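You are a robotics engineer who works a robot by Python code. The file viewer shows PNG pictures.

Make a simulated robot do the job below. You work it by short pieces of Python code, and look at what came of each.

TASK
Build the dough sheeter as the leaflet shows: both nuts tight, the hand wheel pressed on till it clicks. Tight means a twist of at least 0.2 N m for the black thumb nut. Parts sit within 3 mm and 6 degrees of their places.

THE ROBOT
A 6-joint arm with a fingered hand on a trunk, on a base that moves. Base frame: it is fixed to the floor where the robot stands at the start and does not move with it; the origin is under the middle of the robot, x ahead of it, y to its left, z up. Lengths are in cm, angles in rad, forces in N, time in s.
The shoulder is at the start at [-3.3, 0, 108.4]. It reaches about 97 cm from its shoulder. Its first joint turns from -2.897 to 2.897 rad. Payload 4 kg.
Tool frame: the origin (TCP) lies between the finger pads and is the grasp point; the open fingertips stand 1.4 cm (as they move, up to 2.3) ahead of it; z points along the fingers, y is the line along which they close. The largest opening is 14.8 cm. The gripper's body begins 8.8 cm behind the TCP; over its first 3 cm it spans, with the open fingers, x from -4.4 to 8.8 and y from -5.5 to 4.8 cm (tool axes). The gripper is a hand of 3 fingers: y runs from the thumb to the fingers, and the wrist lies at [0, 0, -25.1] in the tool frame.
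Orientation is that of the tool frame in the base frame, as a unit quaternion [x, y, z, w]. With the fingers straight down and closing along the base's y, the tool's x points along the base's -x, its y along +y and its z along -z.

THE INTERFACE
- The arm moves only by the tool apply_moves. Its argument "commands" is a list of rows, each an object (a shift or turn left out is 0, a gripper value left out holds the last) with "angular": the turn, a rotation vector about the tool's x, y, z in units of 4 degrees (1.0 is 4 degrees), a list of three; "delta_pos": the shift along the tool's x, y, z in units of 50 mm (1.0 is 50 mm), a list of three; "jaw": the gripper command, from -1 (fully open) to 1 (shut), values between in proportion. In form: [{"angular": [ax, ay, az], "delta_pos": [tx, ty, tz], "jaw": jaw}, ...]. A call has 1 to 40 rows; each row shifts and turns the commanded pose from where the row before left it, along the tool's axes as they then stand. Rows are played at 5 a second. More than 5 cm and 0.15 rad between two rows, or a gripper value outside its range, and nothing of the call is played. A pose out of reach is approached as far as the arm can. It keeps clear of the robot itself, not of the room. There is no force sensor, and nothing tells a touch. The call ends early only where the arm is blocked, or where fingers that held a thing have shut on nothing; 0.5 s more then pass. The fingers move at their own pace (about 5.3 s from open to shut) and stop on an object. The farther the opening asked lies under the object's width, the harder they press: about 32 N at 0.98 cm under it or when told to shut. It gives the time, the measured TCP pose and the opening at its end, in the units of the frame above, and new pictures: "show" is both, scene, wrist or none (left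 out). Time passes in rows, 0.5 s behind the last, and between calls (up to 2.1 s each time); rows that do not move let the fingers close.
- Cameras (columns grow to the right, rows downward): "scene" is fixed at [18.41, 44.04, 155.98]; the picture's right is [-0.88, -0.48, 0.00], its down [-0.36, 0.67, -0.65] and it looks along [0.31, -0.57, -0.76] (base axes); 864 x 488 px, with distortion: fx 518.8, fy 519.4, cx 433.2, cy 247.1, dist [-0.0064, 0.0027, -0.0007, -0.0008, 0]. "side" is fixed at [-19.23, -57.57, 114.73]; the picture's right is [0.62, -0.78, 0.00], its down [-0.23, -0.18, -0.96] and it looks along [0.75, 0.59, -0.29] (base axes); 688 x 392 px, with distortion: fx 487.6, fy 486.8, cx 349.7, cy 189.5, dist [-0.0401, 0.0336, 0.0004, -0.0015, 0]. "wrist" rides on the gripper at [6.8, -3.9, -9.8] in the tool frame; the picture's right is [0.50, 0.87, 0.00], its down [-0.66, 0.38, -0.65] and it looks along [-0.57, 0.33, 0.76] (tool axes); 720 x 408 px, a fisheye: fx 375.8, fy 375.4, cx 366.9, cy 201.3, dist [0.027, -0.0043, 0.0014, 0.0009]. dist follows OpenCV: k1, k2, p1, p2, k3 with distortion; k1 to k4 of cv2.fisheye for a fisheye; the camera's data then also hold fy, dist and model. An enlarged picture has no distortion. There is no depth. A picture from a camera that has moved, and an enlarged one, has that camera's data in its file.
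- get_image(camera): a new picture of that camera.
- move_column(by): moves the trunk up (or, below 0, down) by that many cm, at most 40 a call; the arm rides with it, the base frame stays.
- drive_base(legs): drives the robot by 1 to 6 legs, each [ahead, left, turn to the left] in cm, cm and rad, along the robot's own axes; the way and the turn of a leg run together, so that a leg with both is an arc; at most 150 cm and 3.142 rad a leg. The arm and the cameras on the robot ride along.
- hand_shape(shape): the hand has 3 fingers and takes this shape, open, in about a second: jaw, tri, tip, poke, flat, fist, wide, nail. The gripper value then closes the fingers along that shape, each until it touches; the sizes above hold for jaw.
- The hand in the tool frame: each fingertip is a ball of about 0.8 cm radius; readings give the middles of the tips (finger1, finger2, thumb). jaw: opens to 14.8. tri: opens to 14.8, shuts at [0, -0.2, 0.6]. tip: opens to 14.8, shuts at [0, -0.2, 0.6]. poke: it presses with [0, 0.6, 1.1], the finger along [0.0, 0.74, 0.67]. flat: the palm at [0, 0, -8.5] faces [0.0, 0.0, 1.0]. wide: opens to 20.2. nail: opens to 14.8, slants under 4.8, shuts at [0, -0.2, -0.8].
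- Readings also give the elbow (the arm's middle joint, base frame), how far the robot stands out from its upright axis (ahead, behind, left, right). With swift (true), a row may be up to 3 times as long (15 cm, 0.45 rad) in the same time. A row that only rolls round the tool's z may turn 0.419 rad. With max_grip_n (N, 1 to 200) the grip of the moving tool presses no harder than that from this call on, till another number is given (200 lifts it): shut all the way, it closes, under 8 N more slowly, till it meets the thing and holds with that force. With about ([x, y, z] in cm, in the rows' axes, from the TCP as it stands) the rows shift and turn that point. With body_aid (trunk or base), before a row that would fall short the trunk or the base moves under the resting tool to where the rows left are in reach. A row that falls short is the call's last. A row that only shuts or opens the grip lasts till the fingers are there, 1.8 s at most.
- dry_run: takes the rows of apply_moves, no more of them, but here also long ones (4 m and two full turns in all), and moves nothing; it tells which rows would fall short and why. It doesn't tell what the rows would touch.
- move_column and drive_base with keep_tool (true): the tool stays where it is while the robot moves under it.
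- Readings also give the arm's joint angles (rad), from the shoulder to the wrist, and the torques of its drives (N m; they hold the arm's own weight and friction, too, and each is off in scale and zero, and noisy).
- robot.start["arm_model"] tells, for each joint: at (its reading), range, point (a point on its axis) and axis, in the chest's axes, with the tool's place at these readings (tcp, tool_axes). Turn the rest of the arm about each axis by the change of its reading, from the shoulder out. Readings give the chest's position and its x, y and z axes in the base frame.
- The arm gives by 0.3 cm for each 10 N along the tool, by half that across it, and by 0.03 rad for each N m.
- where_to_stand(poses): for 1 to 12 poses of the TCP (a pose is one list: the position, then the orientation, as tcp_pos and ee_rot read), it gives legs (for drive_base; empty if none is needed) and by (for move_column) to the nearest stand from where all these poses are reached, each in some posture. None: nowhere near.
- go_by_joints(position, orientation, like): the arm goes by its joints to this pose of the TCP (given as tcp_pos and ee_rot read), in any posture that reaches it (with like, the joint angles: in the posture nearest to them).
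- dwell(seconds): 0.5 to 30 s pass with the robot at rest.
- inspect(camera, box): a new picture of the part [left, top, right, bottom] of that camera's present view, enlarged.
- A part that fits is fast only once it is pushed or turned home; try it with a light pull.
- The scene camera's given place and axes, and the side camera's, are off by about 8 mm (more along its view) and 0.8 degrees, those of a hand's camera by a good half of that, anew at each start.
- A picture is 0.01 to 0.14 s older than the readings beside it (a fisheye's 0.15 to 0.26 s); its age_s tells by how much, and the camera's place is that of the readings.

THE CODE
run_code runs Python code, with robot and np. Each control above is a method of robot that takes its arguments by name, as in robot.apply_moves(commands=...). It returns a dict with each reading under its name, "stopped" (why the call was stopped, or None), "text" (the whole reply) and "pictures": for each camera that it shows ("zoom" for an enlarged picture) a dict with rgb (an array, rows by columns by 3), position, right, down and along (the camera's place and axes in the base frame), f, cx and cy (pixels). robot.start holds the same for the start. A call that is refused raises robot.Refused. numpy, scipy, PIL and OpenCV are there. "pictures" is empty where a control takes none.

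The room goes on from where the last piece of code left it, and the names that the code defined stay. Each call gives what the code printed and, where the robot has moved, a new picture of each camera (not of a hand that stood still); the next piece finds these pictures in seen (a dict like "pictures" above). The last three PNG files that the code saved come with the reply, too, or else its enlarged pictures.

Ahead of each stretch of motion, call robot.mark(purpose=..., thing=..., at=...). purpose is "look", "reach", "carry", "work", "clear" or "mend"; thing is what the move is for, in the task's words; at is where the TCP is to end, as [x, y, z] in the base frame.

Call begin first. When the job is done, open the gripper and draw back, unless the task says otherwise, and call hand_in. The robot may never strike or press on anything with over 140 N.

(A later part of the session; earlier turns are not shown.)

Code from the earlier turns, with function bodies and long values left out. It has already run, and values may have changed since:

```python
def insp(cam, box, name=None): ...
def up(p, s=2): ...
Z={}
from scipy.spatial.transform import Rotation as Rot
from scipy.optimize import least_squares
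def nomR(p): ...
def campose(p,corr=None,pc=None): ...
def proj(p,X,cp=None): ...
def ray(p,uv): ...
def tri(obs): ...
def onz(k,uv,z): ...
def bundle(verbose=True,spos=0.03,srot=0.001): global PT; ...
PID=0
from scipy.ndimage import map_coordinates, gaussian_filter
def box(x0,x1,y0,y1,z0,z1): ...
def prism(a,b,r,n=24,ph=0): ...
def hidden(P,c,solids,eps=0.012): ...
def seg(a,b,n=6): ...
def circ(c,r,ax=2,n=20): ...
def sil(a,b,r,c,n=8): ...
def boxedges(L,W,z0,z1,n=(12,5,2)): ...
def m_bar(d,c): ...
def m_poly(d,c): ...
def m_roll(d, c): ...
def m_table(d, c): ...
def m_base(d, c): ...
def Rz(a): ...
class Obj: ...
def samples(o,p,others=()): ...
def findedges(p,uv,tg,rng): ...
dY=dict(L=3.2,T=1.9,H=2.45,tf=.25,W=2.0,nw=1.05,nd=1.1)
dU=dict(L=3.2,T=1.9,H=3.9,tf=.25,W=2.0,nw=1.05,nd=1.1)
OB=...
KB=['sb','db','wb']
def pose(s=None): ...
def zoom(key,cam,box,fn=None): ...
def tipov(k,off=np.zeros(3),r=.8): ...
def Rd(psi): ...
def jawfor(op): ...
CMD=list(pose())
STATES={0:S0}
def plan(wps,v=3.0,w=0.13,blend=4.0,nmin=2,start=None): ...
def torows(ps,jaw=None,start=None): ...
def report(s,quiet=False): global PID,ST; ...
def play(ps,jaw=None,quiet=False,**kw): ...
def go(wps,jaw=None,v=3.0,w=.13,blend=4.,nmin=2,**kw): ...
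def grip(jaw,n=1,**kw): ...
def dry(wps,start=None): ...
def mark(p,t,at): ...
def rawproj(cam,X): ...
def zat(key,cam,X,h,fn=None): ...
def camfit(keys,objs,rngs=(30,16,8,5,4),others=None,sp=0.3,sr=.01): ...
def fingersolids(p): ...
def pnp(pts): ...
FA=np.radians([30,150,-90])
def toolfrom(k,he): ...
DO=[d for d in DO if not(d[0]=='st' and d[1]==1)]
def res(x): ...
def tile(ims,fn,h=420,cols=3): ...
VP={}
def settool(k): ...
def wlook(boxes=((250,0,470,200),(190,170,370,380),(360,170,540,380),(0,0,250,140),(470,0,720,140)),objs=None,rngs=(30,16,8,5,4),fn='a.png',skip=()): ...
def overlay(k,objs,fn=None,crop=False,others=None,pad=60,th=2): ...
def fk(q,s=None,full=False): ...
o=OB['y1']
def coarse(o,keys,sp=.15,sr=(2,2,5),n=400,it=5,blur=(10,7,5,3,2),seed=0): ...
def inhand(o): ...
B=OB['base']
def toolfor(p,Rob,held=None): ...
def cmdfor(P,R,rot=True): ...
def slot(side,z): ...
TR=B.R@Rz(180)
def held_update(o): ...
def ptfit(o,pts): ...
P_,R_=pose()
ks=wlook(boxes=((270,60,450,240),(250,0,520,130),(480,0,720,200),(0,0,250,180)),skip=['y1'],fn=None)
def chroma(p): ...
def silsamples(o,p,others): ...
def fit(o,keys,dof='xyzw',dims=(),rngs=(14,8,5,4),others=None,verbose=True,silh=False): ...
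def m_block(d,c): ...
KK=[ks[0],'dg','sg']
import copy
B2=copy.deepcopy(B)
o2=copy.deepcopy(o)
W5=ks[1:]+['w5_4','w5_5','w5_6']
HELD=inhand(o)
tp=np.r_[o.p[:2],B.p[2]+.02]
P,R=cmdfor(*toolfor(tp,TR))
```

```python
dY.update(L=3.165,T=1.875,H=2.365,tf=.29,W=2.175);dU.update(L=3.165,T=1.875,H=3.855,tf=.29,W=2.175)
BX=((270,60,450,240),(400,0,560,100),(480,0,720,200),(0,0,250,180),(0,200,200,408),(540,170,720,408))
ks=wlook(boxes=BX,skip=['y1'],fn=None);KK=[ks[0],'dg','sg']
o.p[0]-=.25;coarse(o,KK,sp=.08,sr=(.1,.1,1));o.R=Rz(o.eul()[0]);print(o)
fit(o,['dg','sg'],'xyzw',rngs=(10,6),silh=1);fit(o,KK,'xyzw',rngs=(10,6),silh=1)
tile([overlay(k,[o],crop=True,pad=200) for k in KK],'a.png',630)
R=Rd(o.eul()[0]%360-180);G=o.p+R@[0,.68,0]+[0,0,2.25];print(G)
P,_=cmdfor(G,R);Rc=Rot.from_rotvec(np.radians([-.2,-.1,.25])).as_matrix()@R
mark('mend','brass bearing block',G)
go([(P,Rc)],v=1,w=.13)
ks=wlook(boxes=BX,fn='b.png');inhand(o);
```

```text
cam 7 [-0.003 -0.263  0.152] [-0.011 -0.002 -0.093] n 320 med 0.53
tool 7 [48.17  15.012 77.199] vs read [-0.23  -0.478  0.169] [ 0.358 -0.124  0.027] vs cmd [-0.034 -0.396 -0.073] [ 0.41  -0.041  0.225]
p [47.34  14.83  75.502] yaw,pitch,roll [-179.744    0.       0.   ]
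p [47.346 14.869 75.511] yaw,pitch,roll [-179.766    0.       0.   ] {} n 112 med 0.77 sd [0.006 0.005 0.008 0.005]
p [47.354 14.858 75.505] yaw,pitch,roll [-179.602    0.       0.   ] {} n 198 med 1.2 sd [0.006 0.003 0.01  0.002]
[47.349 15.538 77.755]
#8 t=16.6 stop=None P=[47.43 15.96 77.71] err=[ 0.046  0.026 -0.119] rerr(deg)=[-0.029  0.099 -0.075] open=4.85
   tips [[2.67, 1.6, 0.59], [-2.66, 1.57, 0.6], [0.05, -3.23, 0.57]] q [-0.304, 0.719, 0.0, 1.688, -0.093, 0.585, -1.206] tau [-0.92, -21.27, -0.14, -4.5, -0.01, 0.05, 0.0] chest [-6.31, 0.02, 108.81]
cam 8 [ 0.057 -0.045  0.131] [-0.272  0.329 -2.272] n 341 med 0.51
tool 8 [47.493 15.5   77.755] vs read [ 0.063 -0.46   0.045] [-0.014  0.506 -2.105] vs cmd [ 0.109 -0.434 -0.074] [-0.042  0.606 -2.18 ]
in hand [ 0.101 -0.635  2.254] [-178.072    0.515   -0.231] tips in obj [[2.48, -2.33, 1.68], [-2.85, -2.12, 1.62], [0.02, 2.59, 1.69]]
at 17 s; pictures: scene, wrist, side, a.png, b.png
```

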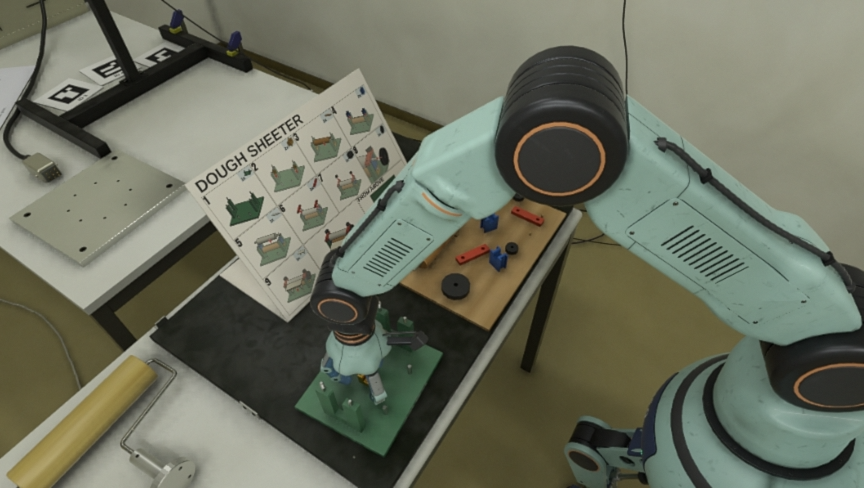

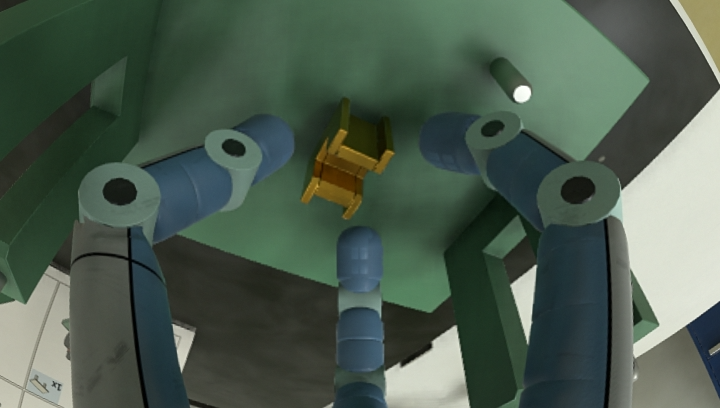

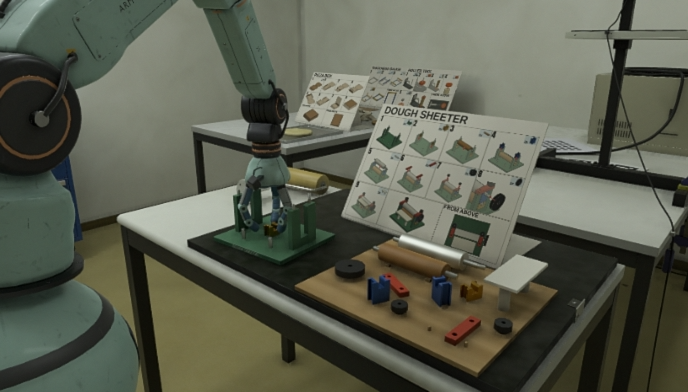

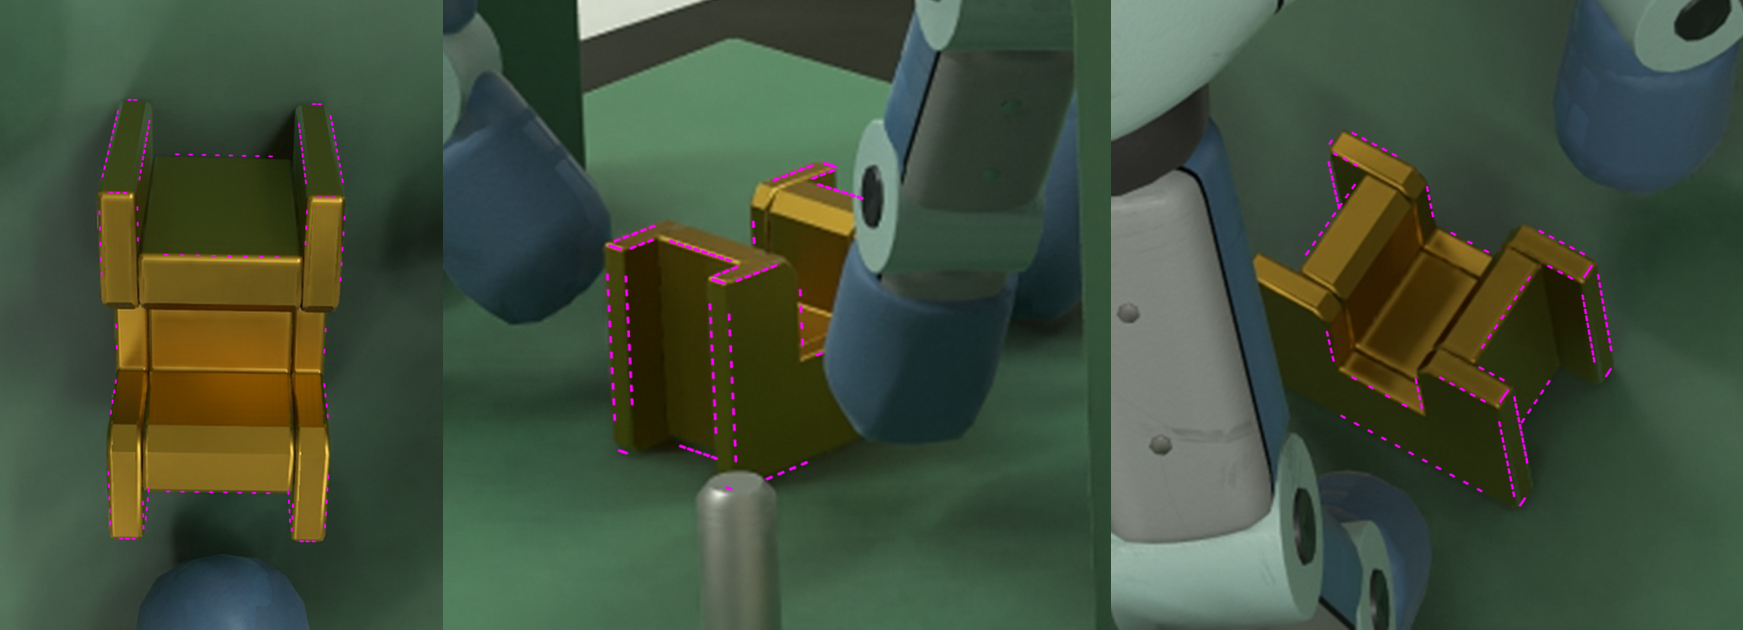

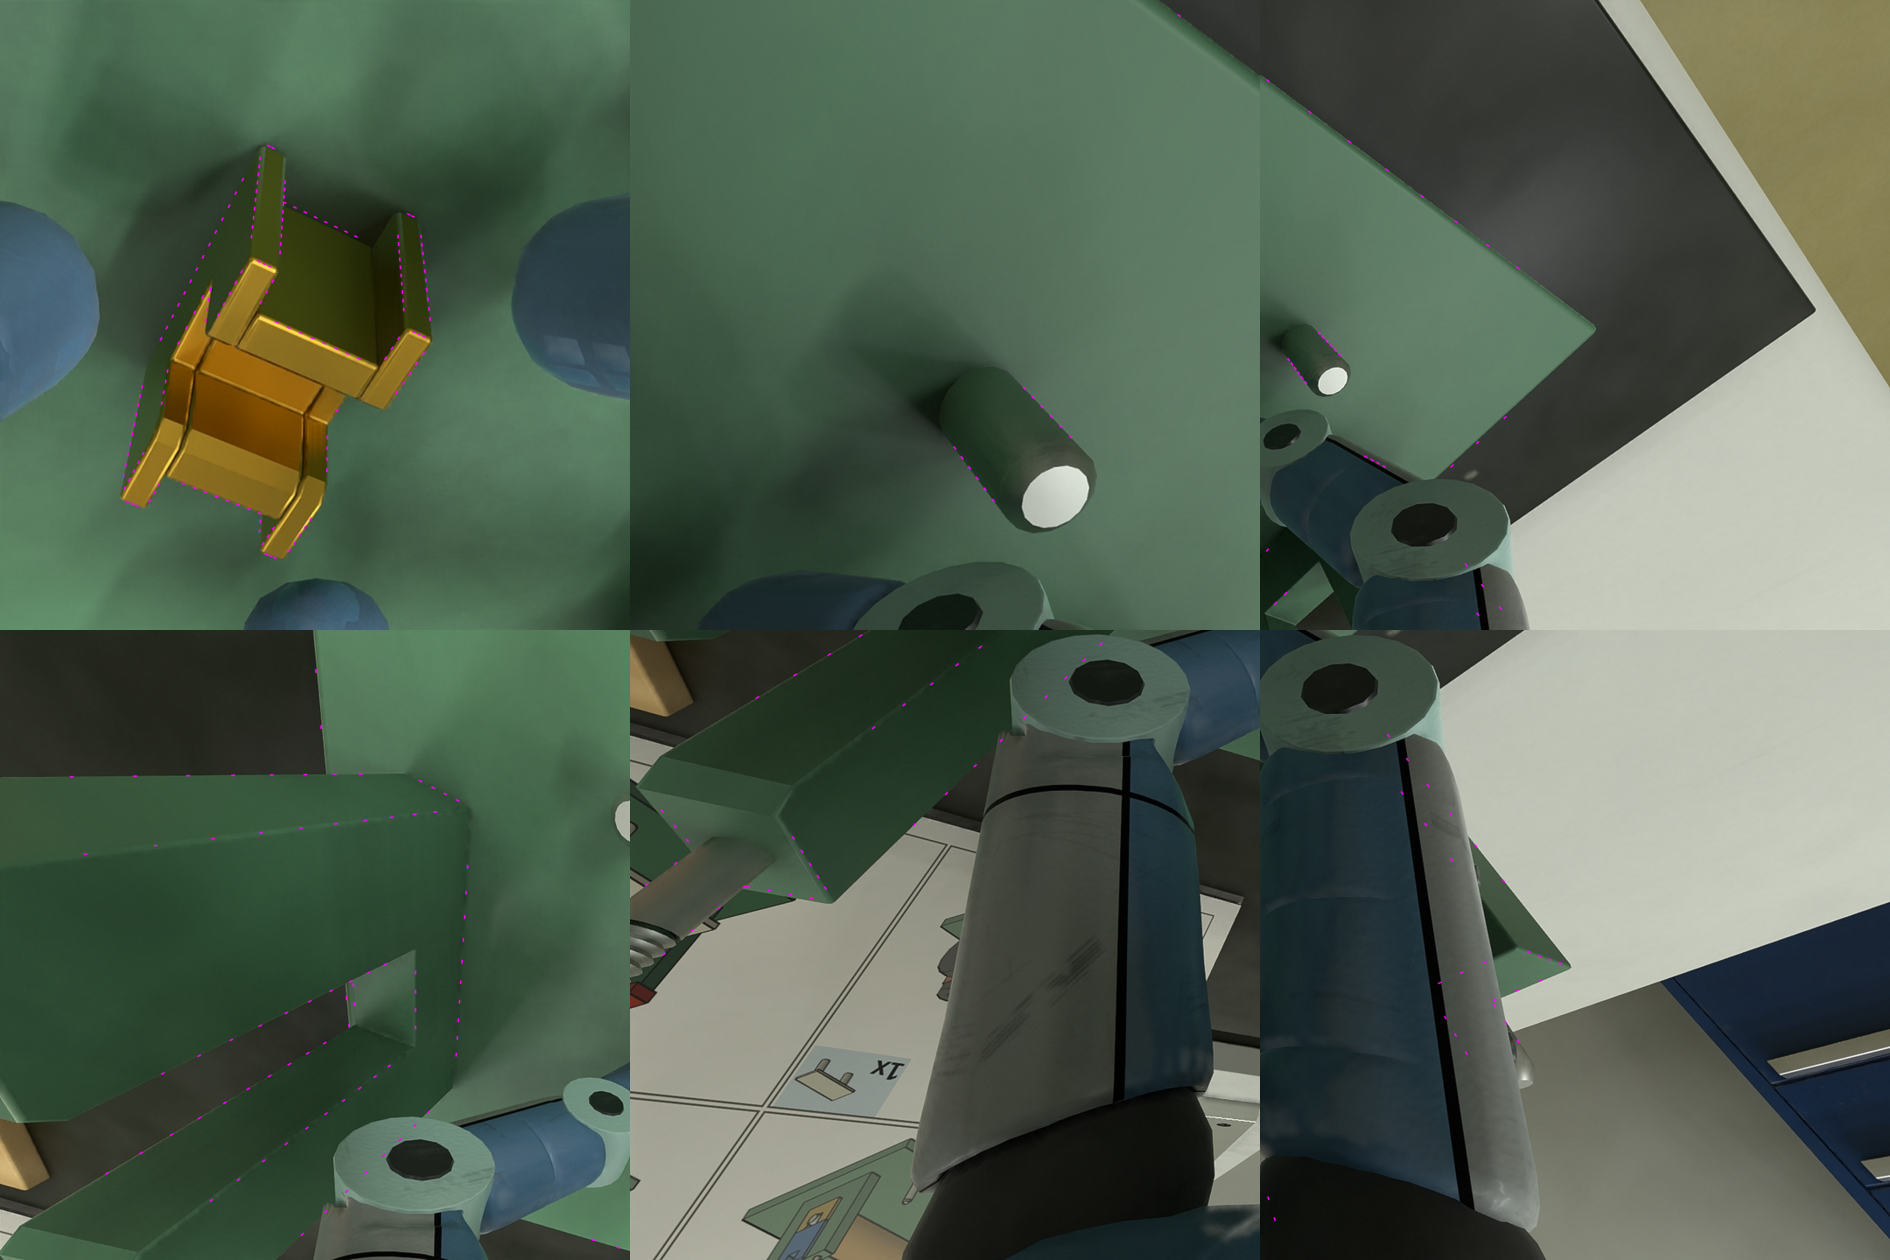

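```python
report(robot.dwell(seconds=0.5))
ks=wlook(boxes=BX,fn=None);inhand(o);
zoom('wk3','wrist',[85,105,305,230]);zoom('wk4','wrist',[410,100,625,230]);zat('dk','side',pose()[0]+[0,0,2],6);zat('sk','scene',pose()[0]+[0,0,2],6);settool('wk3')
tile([np.array(up(Z[k])) for k in('wk3','wk4')],'a.png',720);up(Z['dk']).save('b.png');up(Z['sk']).save('c.png')
```

```text
#9 t=17.1 stop=None P=[47.44 15.96 77.72] err=[ 0.056  0.026 -0.109] rerr(deg)=[ 0.085  0.1   -0.075] open=4.85
   tips [[2.67, 1.6, 0.59], [-2.66, 1.57, 0.6], [0.05, -3.23, 0.57]] q [-0.304, 0.719, 0.0, 1.686, -0.093, 0.585, -1.204] tau [-1.43, -20.4, -0.05, -4.86, 0.01, 0.05, -0.02] chest [-6.3, 0.02, 108.81]
cam 9 [ 0.006 -0.3    0.068] [-0.058 -0.015 -0.015] n 353 med 0.53
tool 9 [47.37  15.551 77.754] vs read [-0.07  -0.409  0.034] [0.103 0.195 0.042] vs cmd [-0.014 -0.383 -0.075] [ 0.188  0.295 -0.033]
in hand [ 0.015 -0.692  2.249] [179.782   0.194  -0.011] tips in obj [[2.66, -2.28, 1.67], [-2.67, -2.27, 1.64], [0.02, 2.54, 1.68]]
tool 9 [47.37  15.551 77.754] vs read [-0.07  -0.409  0.034] [0.103 0.195 0.042] vs cmd [-0.014 -0.383 -0.075] [ 0.188  0.295 -0.033]
at 17 s; pictures: scene, wrist, side, a.png, b.png, c.png
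```

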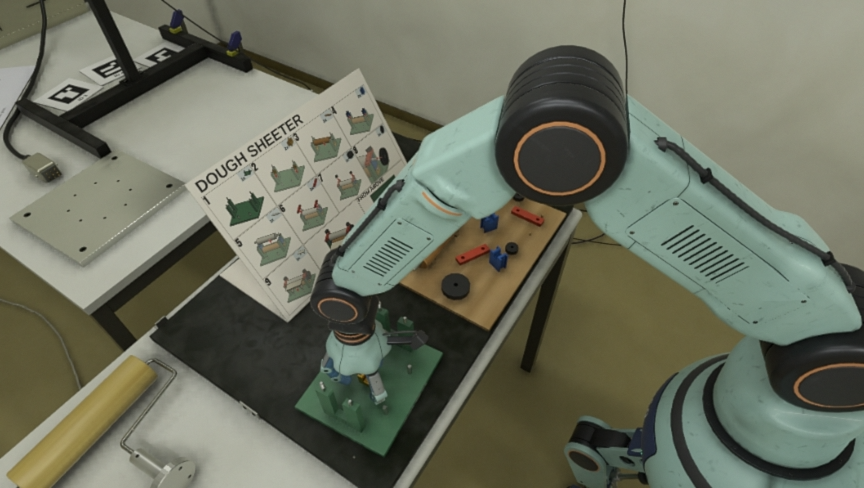

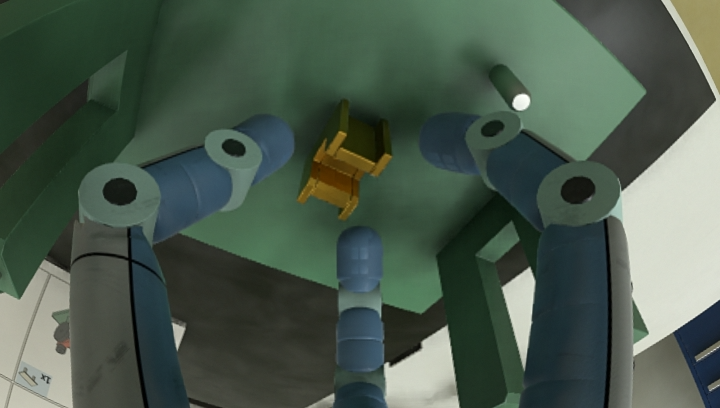

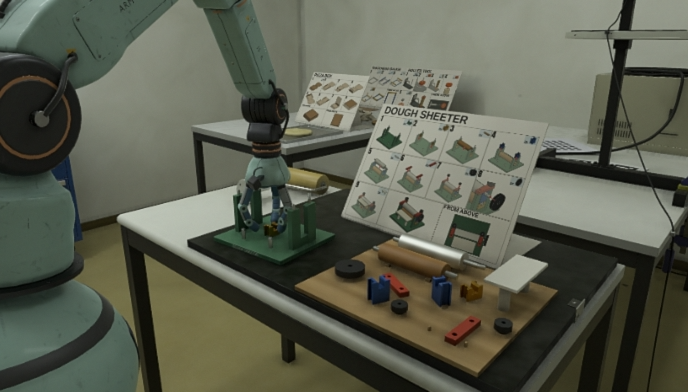

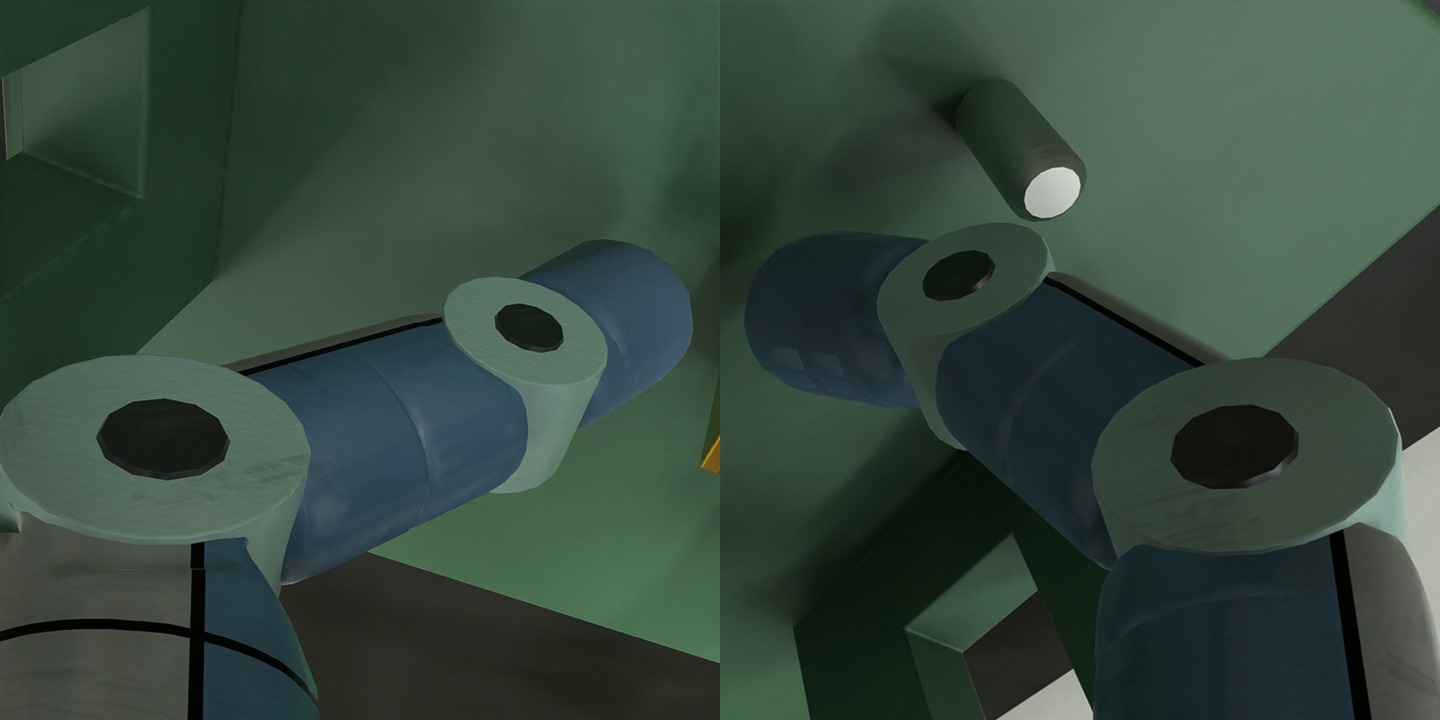

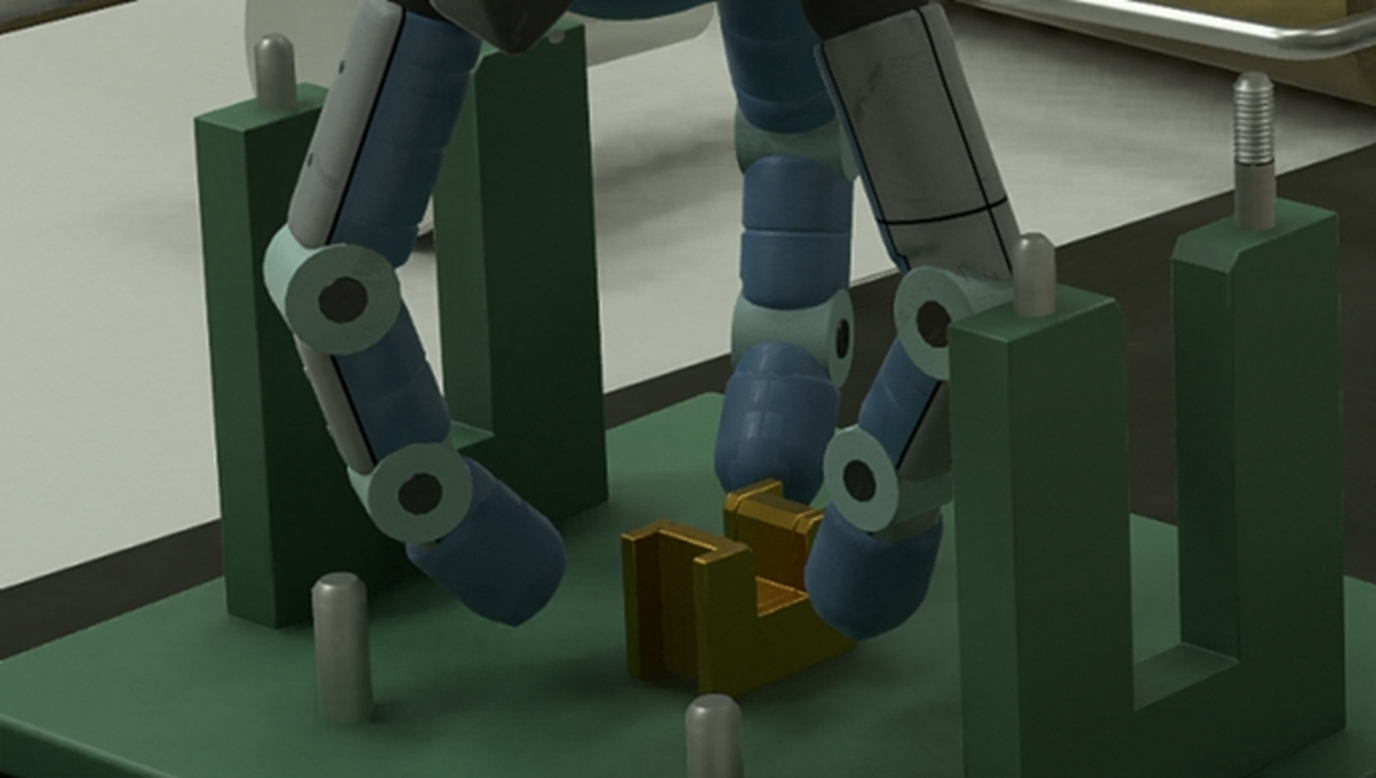

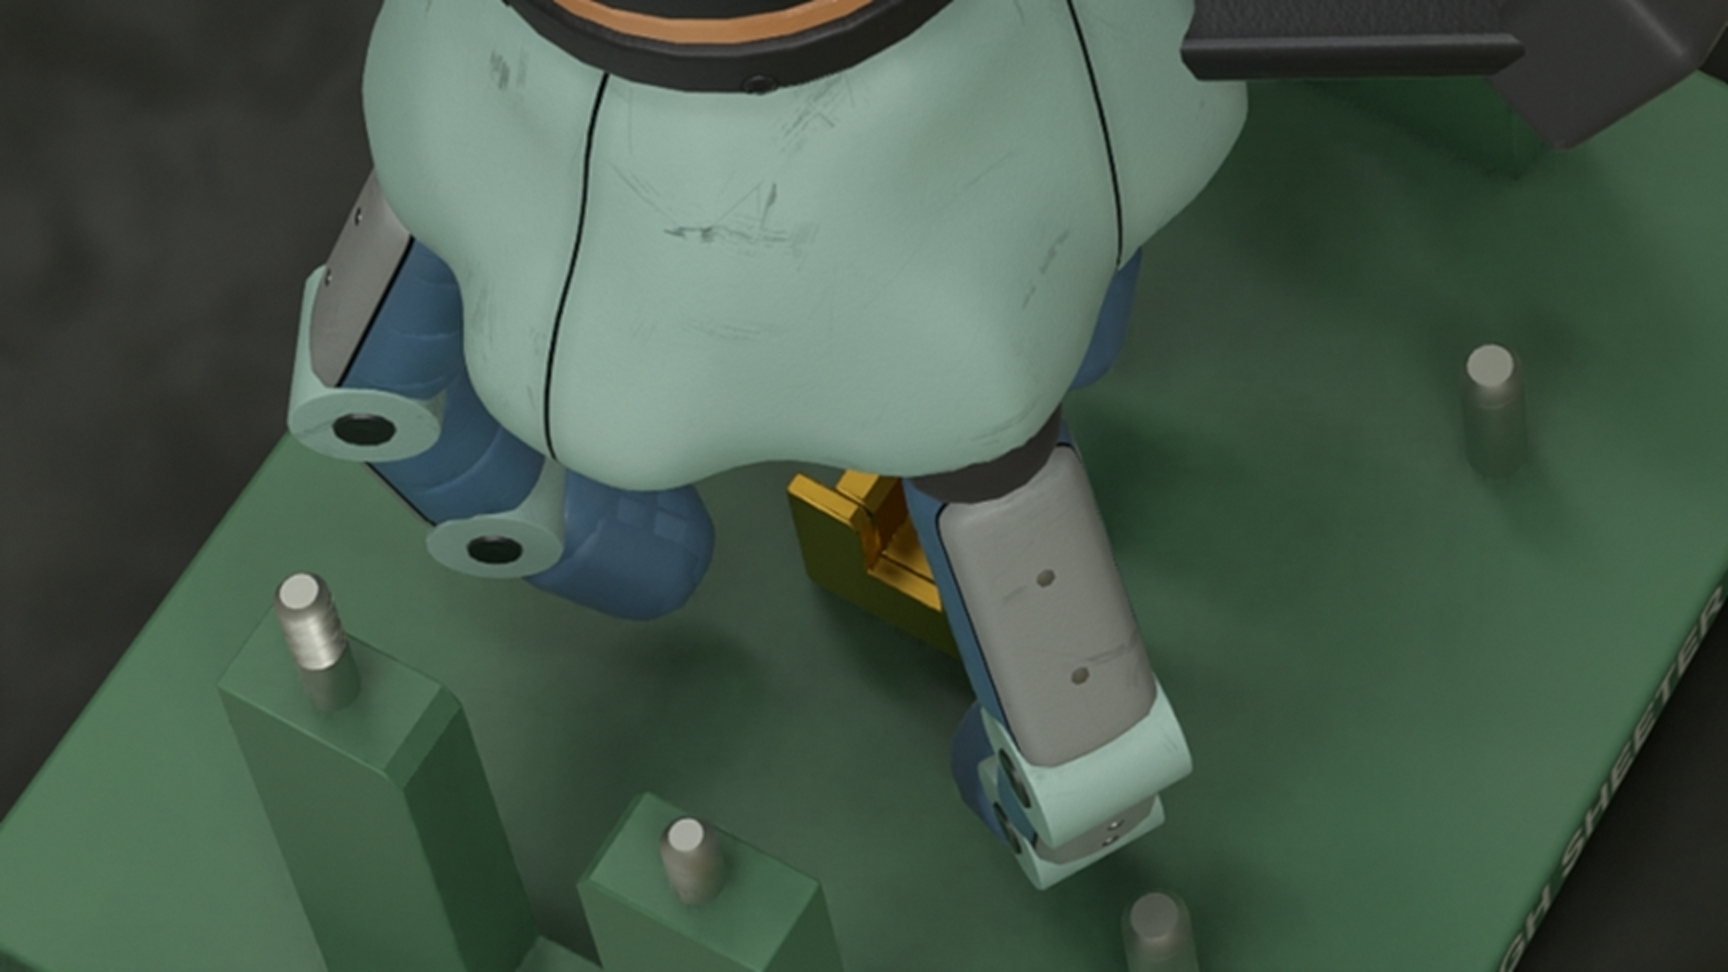

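```python
DO=DO[:10]+[('dk',0,0,(342,299)),('dk',0,1,(420,493)),('dk',2,0,(933,323)),('dk',2,1,(859,480)),('dk',1,1,(843,338)),
('sk',1,0,(364,428)),('sk',1,1,(494,549)),('sk',0,0,(1012,775)),('sk',0,1,(1010,830)),
('wk3',2,0,(330,874)),('wk3',2,1,(1060,652)),('wk4',0,0,(1025,888)),('wk4',0,1,(474,548))]
WK={0:'wt1',9:'wk3'};ix={0:0,9:1}
def res(x):
    r=[];J=x[10:].reshape(2,3,2,2);l2,l3=x[8:10]
    for k,f,j,uv in DO:
        pid=Z[k]['pid'];P,R=toolfrom(WK[pid],x[:6]);rr,zz=J[ix[pid],f,j]
        u=np.array([np.cos(FA[f]),np.sin(FA[f]),0]);t=np.array([-u[1],u[0],0]);c=P+R@(u*rr+[0,0,zz]);o_,d=ray(Z[k],uv)
        c=c+R@t*x[6+j]*np.sign((o_-c)@(R@t));e=c-o_;r+=list((e-d*(e@d))/.02)
    for pid in(0,9):
        Jp=J[ix[pid]]
        for f in range(3):
            t=STATES[pid]['fingertips'][f];t=np.array([np.hypot(t[0],t[1]),t[2]])
            r+=[(np.linalg.norm(Jp[f,0]-Jp[f,1])-l2)/.01,(np.linalg.norm(Jp[f,1]-t)-l3)/.3]
        r+=list((Jp-Jp.mean(0)).ravel()/(.1 if pid==0 else 1))+list((Jp[0]-Jp[1]).ravel()/.03)
    return np.r_[r,x[:3]/[.3,.3,.01],x[3:6]/.006]
s=least_squares(res,np.r_[np.zeros(6),.8,.8,3.4,2.5,[6.5,-5,7.8,-1.9]*3,[5.6,-4.4,4.5,-1.2]*3],loss='soft_l1');print(s.x[:3],np.degrees(s.x[3:6]),s.x[6:10]);print(s.x[10:].reshape(6,4));print(np.linalg.norm(s.fun[:3*len(DO)].reshape(-1,3),axis=1)*.02)
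tile([tipov(k) for k in('dk','sk',ks[0])],'a.png',600,2)
```

```text
[-0.085 -0.313 -0.   ] [ 0.318 -0.055 -0.216] [0.915 0.828 3.391 2.543]
[[ 6.632 -5.132  7.772 -1.94 ]
 [ 6.615 -5.127  7.764 -1.939]
 [ 6.584 -5.136  7.8   -1.971]
 [ 5.621 -4.591  4.651 -1.341]
 [ 5.645 -4.596  4.657 -1.352]
 [ 5.863 -4.702  4.099 -1.806]]
[0.008 0.012 0.002 0.008 0.014 0.009 0.016 0.01  0.009 0.002 0.018 0.008 0.005 0.002 0.002 0.012 0.004 0.033 0.028 0.008 0.001 0.004 0.019]
at 17 s; pictures: a.png
```

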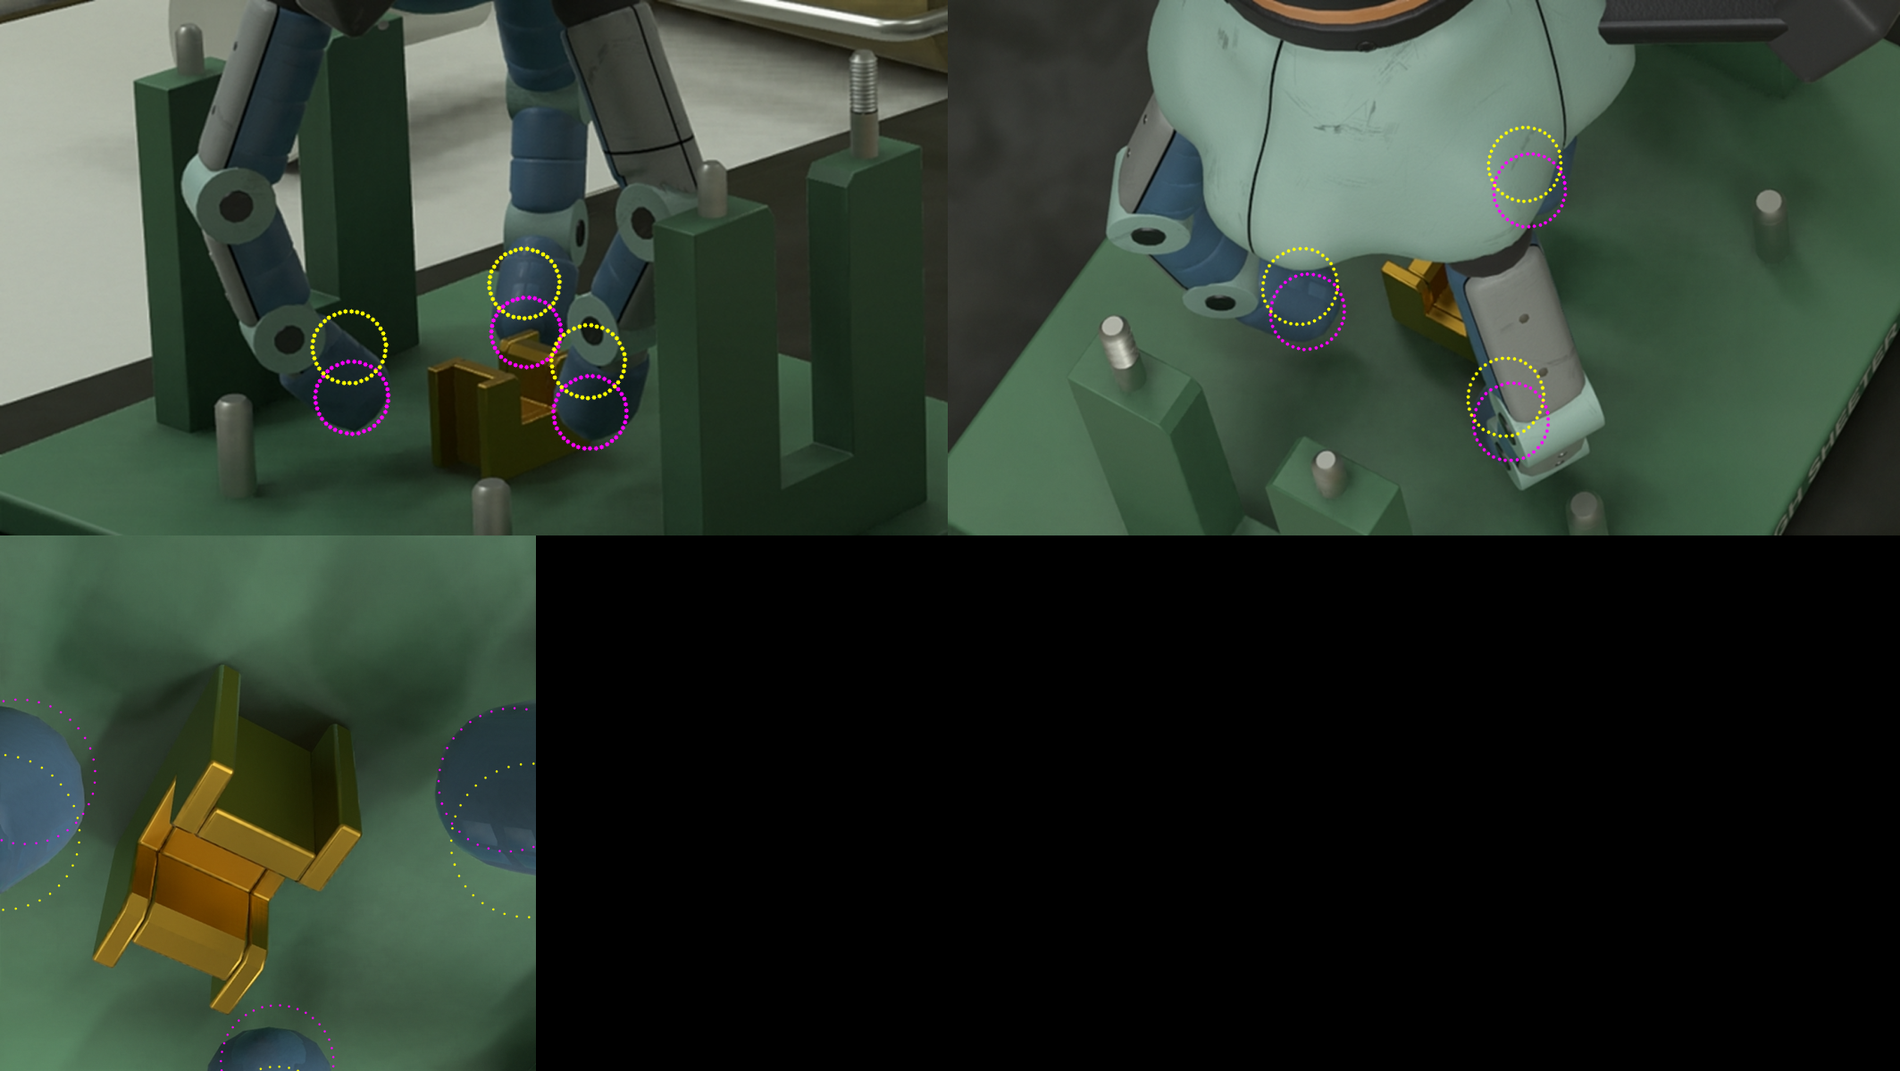

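```python
HE=np.r_[-.085,-.31,-.1,np.radians([.3,-.05,-.22])];settool('wk3')
def hold(n=2): return [(CMD[0],CMD[1])]*n
play(hold(3),jaw=jawfor(2.1),max_grip_n=15)
def locate(o,boxes=BX,sp=.08,sr=(1.5,1.5,2),h=3.5,c=(0,0,1.2),held=True,silh=1,fn='a.png',dof='xyzuvw',cams='wds',skip=(),pad=200):
    global HELD,KK,ks
    name=[n for n in OB if OB[n] is o]
    ks=wlook(boxes=boxes,skip=name+list(skip),fn=None)
    if held: held_update(o)
    zat('dg','side',o.w(c),h);zat('sg','scene',o.w(c),h);Z['dg']['tool']=Z['sg']['tool']=VP[PID]
    KK=[k for k,c_ in zip((ks[0],'dg','sg'),'wds') if c_ in cams]
    if sp: coarse(o,KK,sp=sp,sr=sr)
    fit(o,KK,dof,rngs=(12,8,6),silh=silh);HELD=inhand(o)
    tile([overlay(k,[o,B],crop=False) if k==ks[0] else overlay(k,[o],crop=True,pad=pad) for k in (ks[0],'dg','sg')],fn,700)
locate(o,held=False)
```

```text
tool 9 [47.395 15.481 77.854] vs read [-0.045 -0.479  0.134] [ 0.003  0.094 -0.088] vs cmd [ 0.011 -0.453  0.025] [ 0.088  0.194 -0.163]
#10 t=18.8 stop=None P=[47.45 15.96 77.72] err=[ 0.066  0.026 -0.109] rerr(deg)=[-0.029  0.099 -0.075] open=1.76
   tips [[0.51, 0.44, 0.21], [-0.79, 0.8, 0.32], [-0.01, -1.48, 0.51]] q [-0.304, 0.719, 0.0, 1.686, -0.093, 0.586, -1.204] tau [-1.23, -20.51, -0.08, -4.72, 0.0, 0.01, -0.03] chest [-6.3, 0.02, 108.81]
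cam 10 [ 0.01  -0.313  0.031] [ 0.049  0.032 -0.056] n 220 med 0.48
tool 10 [47.404 15.488 77.817] vs read [-0.046 -0.472  0.097] [ 0.223  0.152 -0.157] vs cmd [ 0.021 -0.446 -0.011] [ 0.193  0.251 -0.231]
p [47.326 14.642 75.671] yaw,pitch,roll [-169.275    1.597   -4.182] {} n 158 med 0.86 sd [0.01  0.014 0.01  0.007 0.009 0.006]
in hand [ 0.078 -0.845  2.147] [-169.691    1.746   -4.16 ] tips in obj [[0.14, -1.48, 1.84], [-1.2, -1.59, 1.68], [-0.02, 0.52, 1.68]]
at 19 s; pictures: scene, wrist, side, a.png
```

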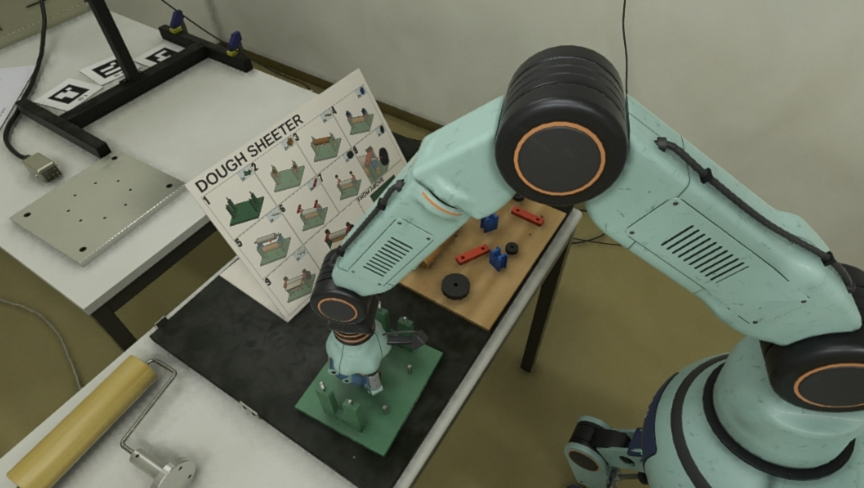

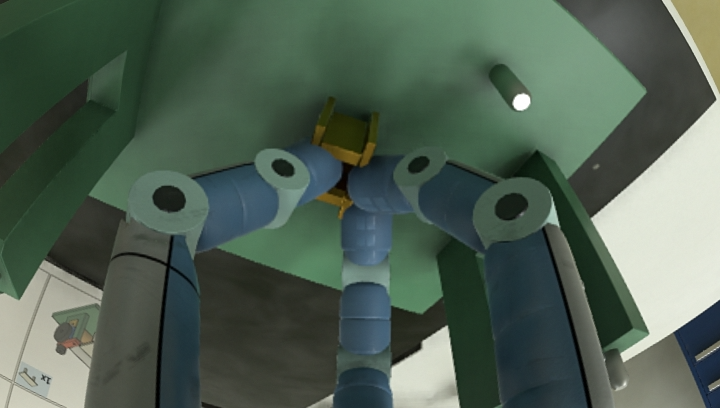

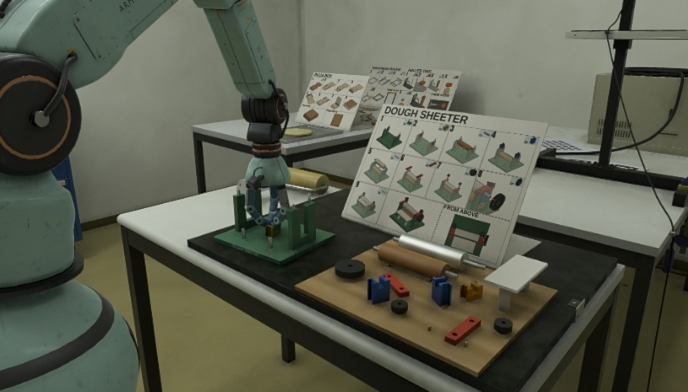

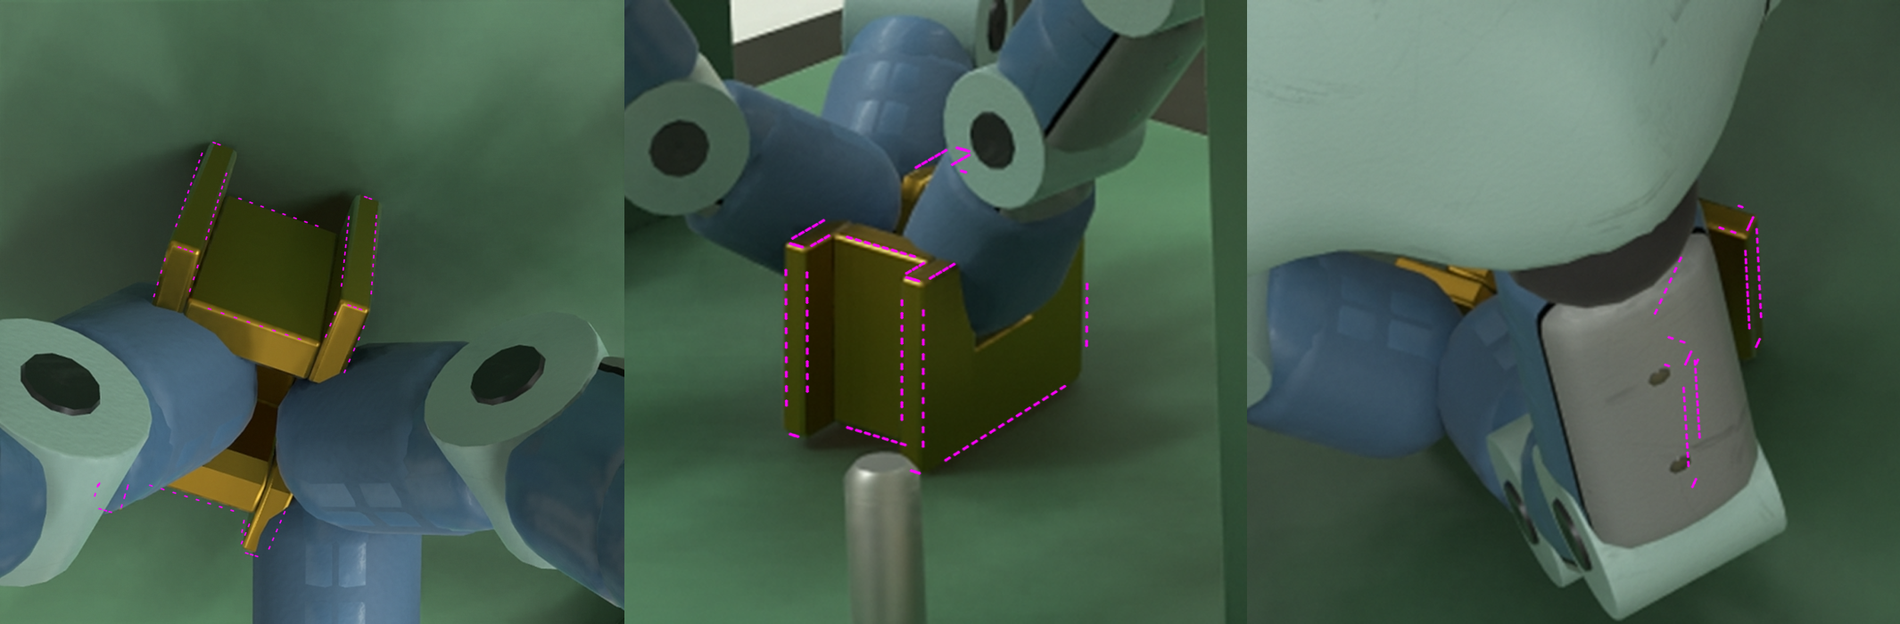

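```python
def go(wps,jaw=None,v=3.0,w=.13,blend=4.,nmin=2,rest=2,**kw):
    ps=plan(wps,v,w,blend,nmin);return play(ps+[ps[-1]]*rest,jaw,**kw)
tp=slot(-1,B.d['H']+1.7);P,R=cmdfor(*toolfor(tp,TR));print(P)
mark('carry','brass bearing block',P-[0,0,8])
go([(np.r_[CMD[0][:2],P[2]+.3],None),(P,R)],v=2.5,blend=4,max_grip_n=9)
BR=((270,40,450,240),(400,0,660,130),(540,40,720,310),(0,0,170,180),(280,0,440,120))
locate(o,boxes=BR)
def rel(o,tp,TR):
    d=(o.p-tp)@B.R;a=np.degrees(Rot.from_matrix(o.R@TR.T).as_rotvec())@B.R;print('off target',d,'deg',a);return d,a
rel(o,slot(-1,B.d['H']),TR);
```

```text
[47.902  7.75  87.53 ]
#11 t=21.3 stop=None P=[47.86  7.66 87.49] err=[-0.042 -0.09  -0.04 ] rerr(deg)=[0.069 0.072 0.242] open=2.16
   tips [[1.47, 0.93, 0.59], [-1.54, 0.84, 0.56], [-0.02, -1.73, 0.58]] q [-0.188, 0.515, 0.0, 1.716, -0.141, 0.796, -1.14] tau [-1.11, -19.86, 0.12, -5.44, -0.12, 0.07, -0.02] chest [-6.3, 0.03, 108.81]
cam 11 [ 0.075 -0.272  0.102] [ 0.061 -0.041 -0.103] n 769 med 0.51
tool 11 [47.815  7.268 87.799] vs read [-0.045 -0.392  0.309] [ 0.221  0.026 -0.191] vs cmd [-0.087 -0.482  0.269] [0.291 0.098 0.052]
p [47.476  5.481 85.324] yaw,pitch,roll [179.37   -2.224  13.381] {} n 152 med 1.06 sd [0.011 0.008 0.01  0.006 0.009 0.005]
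in hand [ 0.033 -1.626  2.606] [-172.074   -0.76     9.216] tips in obj [[1.1, -2.37, 2.41], [-1.87, -1.86, 2.4], [-0.01, 0.43, 1.98]]
off target [-0.204 -0.839  1.579] deg [-13.334   2.476  -1.983]
at 21 s; pictures: scene, wrist, side, a.png
```

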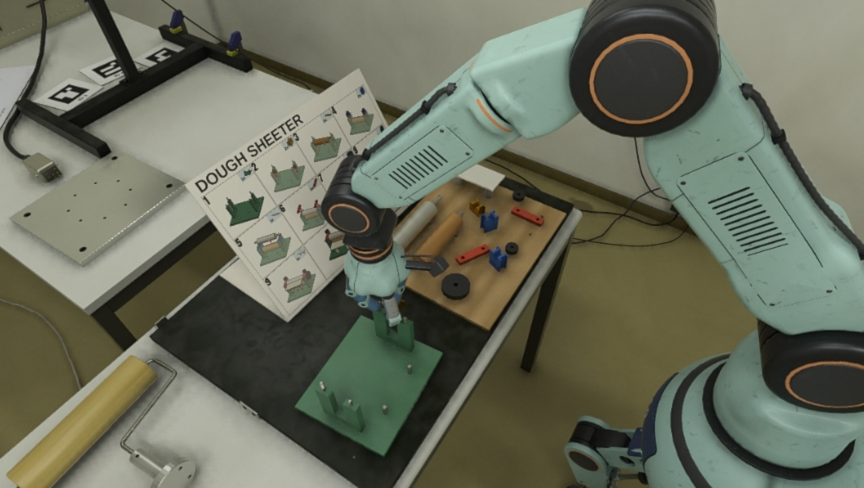

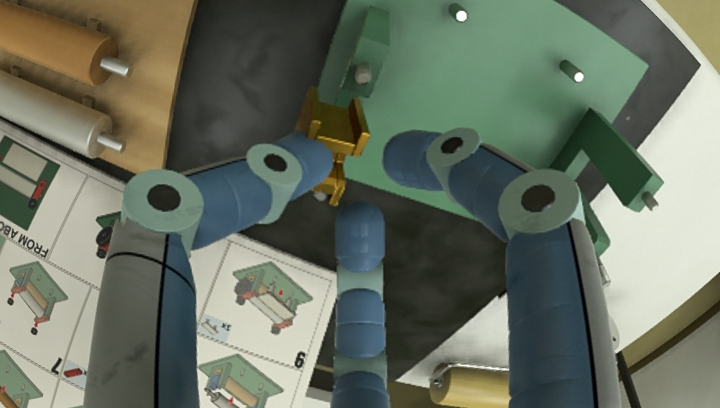

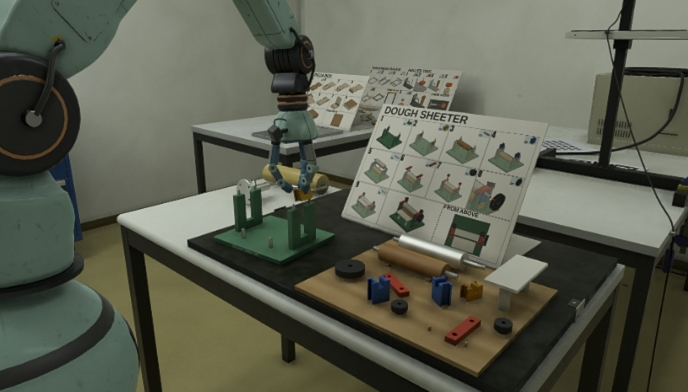

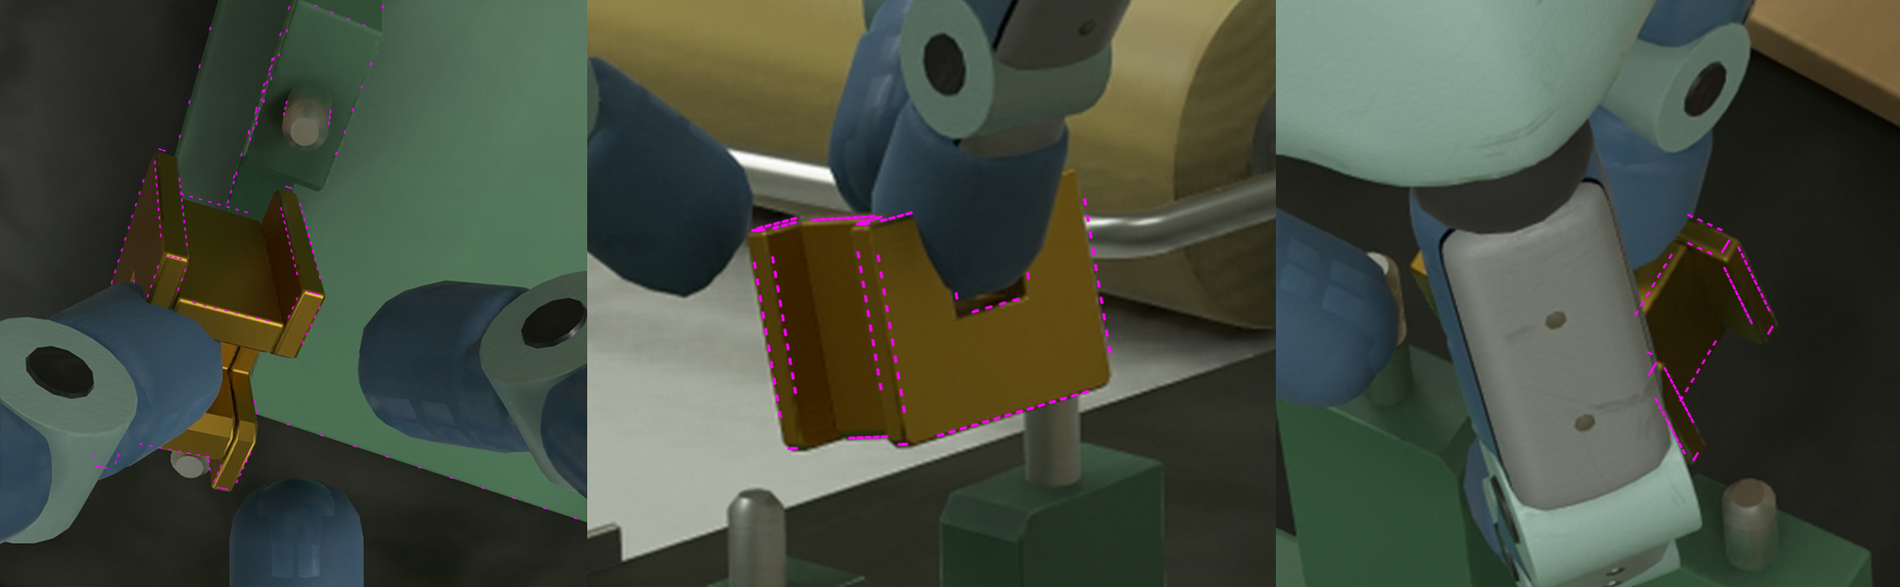

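```python
mark('mend','brass bearing block',CMD[0])
play(hold(2),jaw=1,max_grip_n=8)
HELD=(HELD[0]+[0,.5,-.1],HELD[1])
locate(o,boxes=BR,sp=.2,sr=(5,3,4));rel(o,slot(-1,B.d['H']),TR);
```

```text
#12 t=23.2 stop=None P=[47.87  7.67 87.52] err=[-0.032 -0.08  -0.01 ] rerr(deg)=[ 0.061 -0.042  0.247] open=0.0
   tips [[0.72, 0.38, 0.68], [-0.86, 0.49, 0.62], [0.01, -0.66, 0.69]] q [-0.188, 0.515, 0.0, 1.716, -0.143, 0.796, -1.138] tau [-1.0, -18.9, -0.06, -5.59, 0.01, 0.1, -0.02] chest [-6.3, 0.02, 108.81]
cam 12 [ 0.024 -0.291  0.042] [-0.028 -0.051 -0.075] n 719 med 0.5
tool 12 [47.767  7.253 87.77 ] vs read [-0.103 -0.417  0.25 ] [ 0.097  0.107 -0.138] vs cmd [-0.135 -0.498  0.24 ] [0.159 0.064 0.109]
p [47.122  5.777 84.483] yaw,pitch,roll [-178.866   -9.365    3.104] {} n 162 med 0.24 sd [0.033 0.005 0.029 0.004 0.025 0.004]
in hand [ 0.375 -1.294  3.404] [-169.833   -7.789   -1.188] tips in obj [[0.41, -1.76, 2.66], [-1.14, -1.6, 2.93], [-0.1, -0.62, 2.74]]
off target [-0.55  -0.533  0.738] deg [-3.057  9.376 -0.235]
at 23 s; pictures: scene, wrist, side, a.png
```

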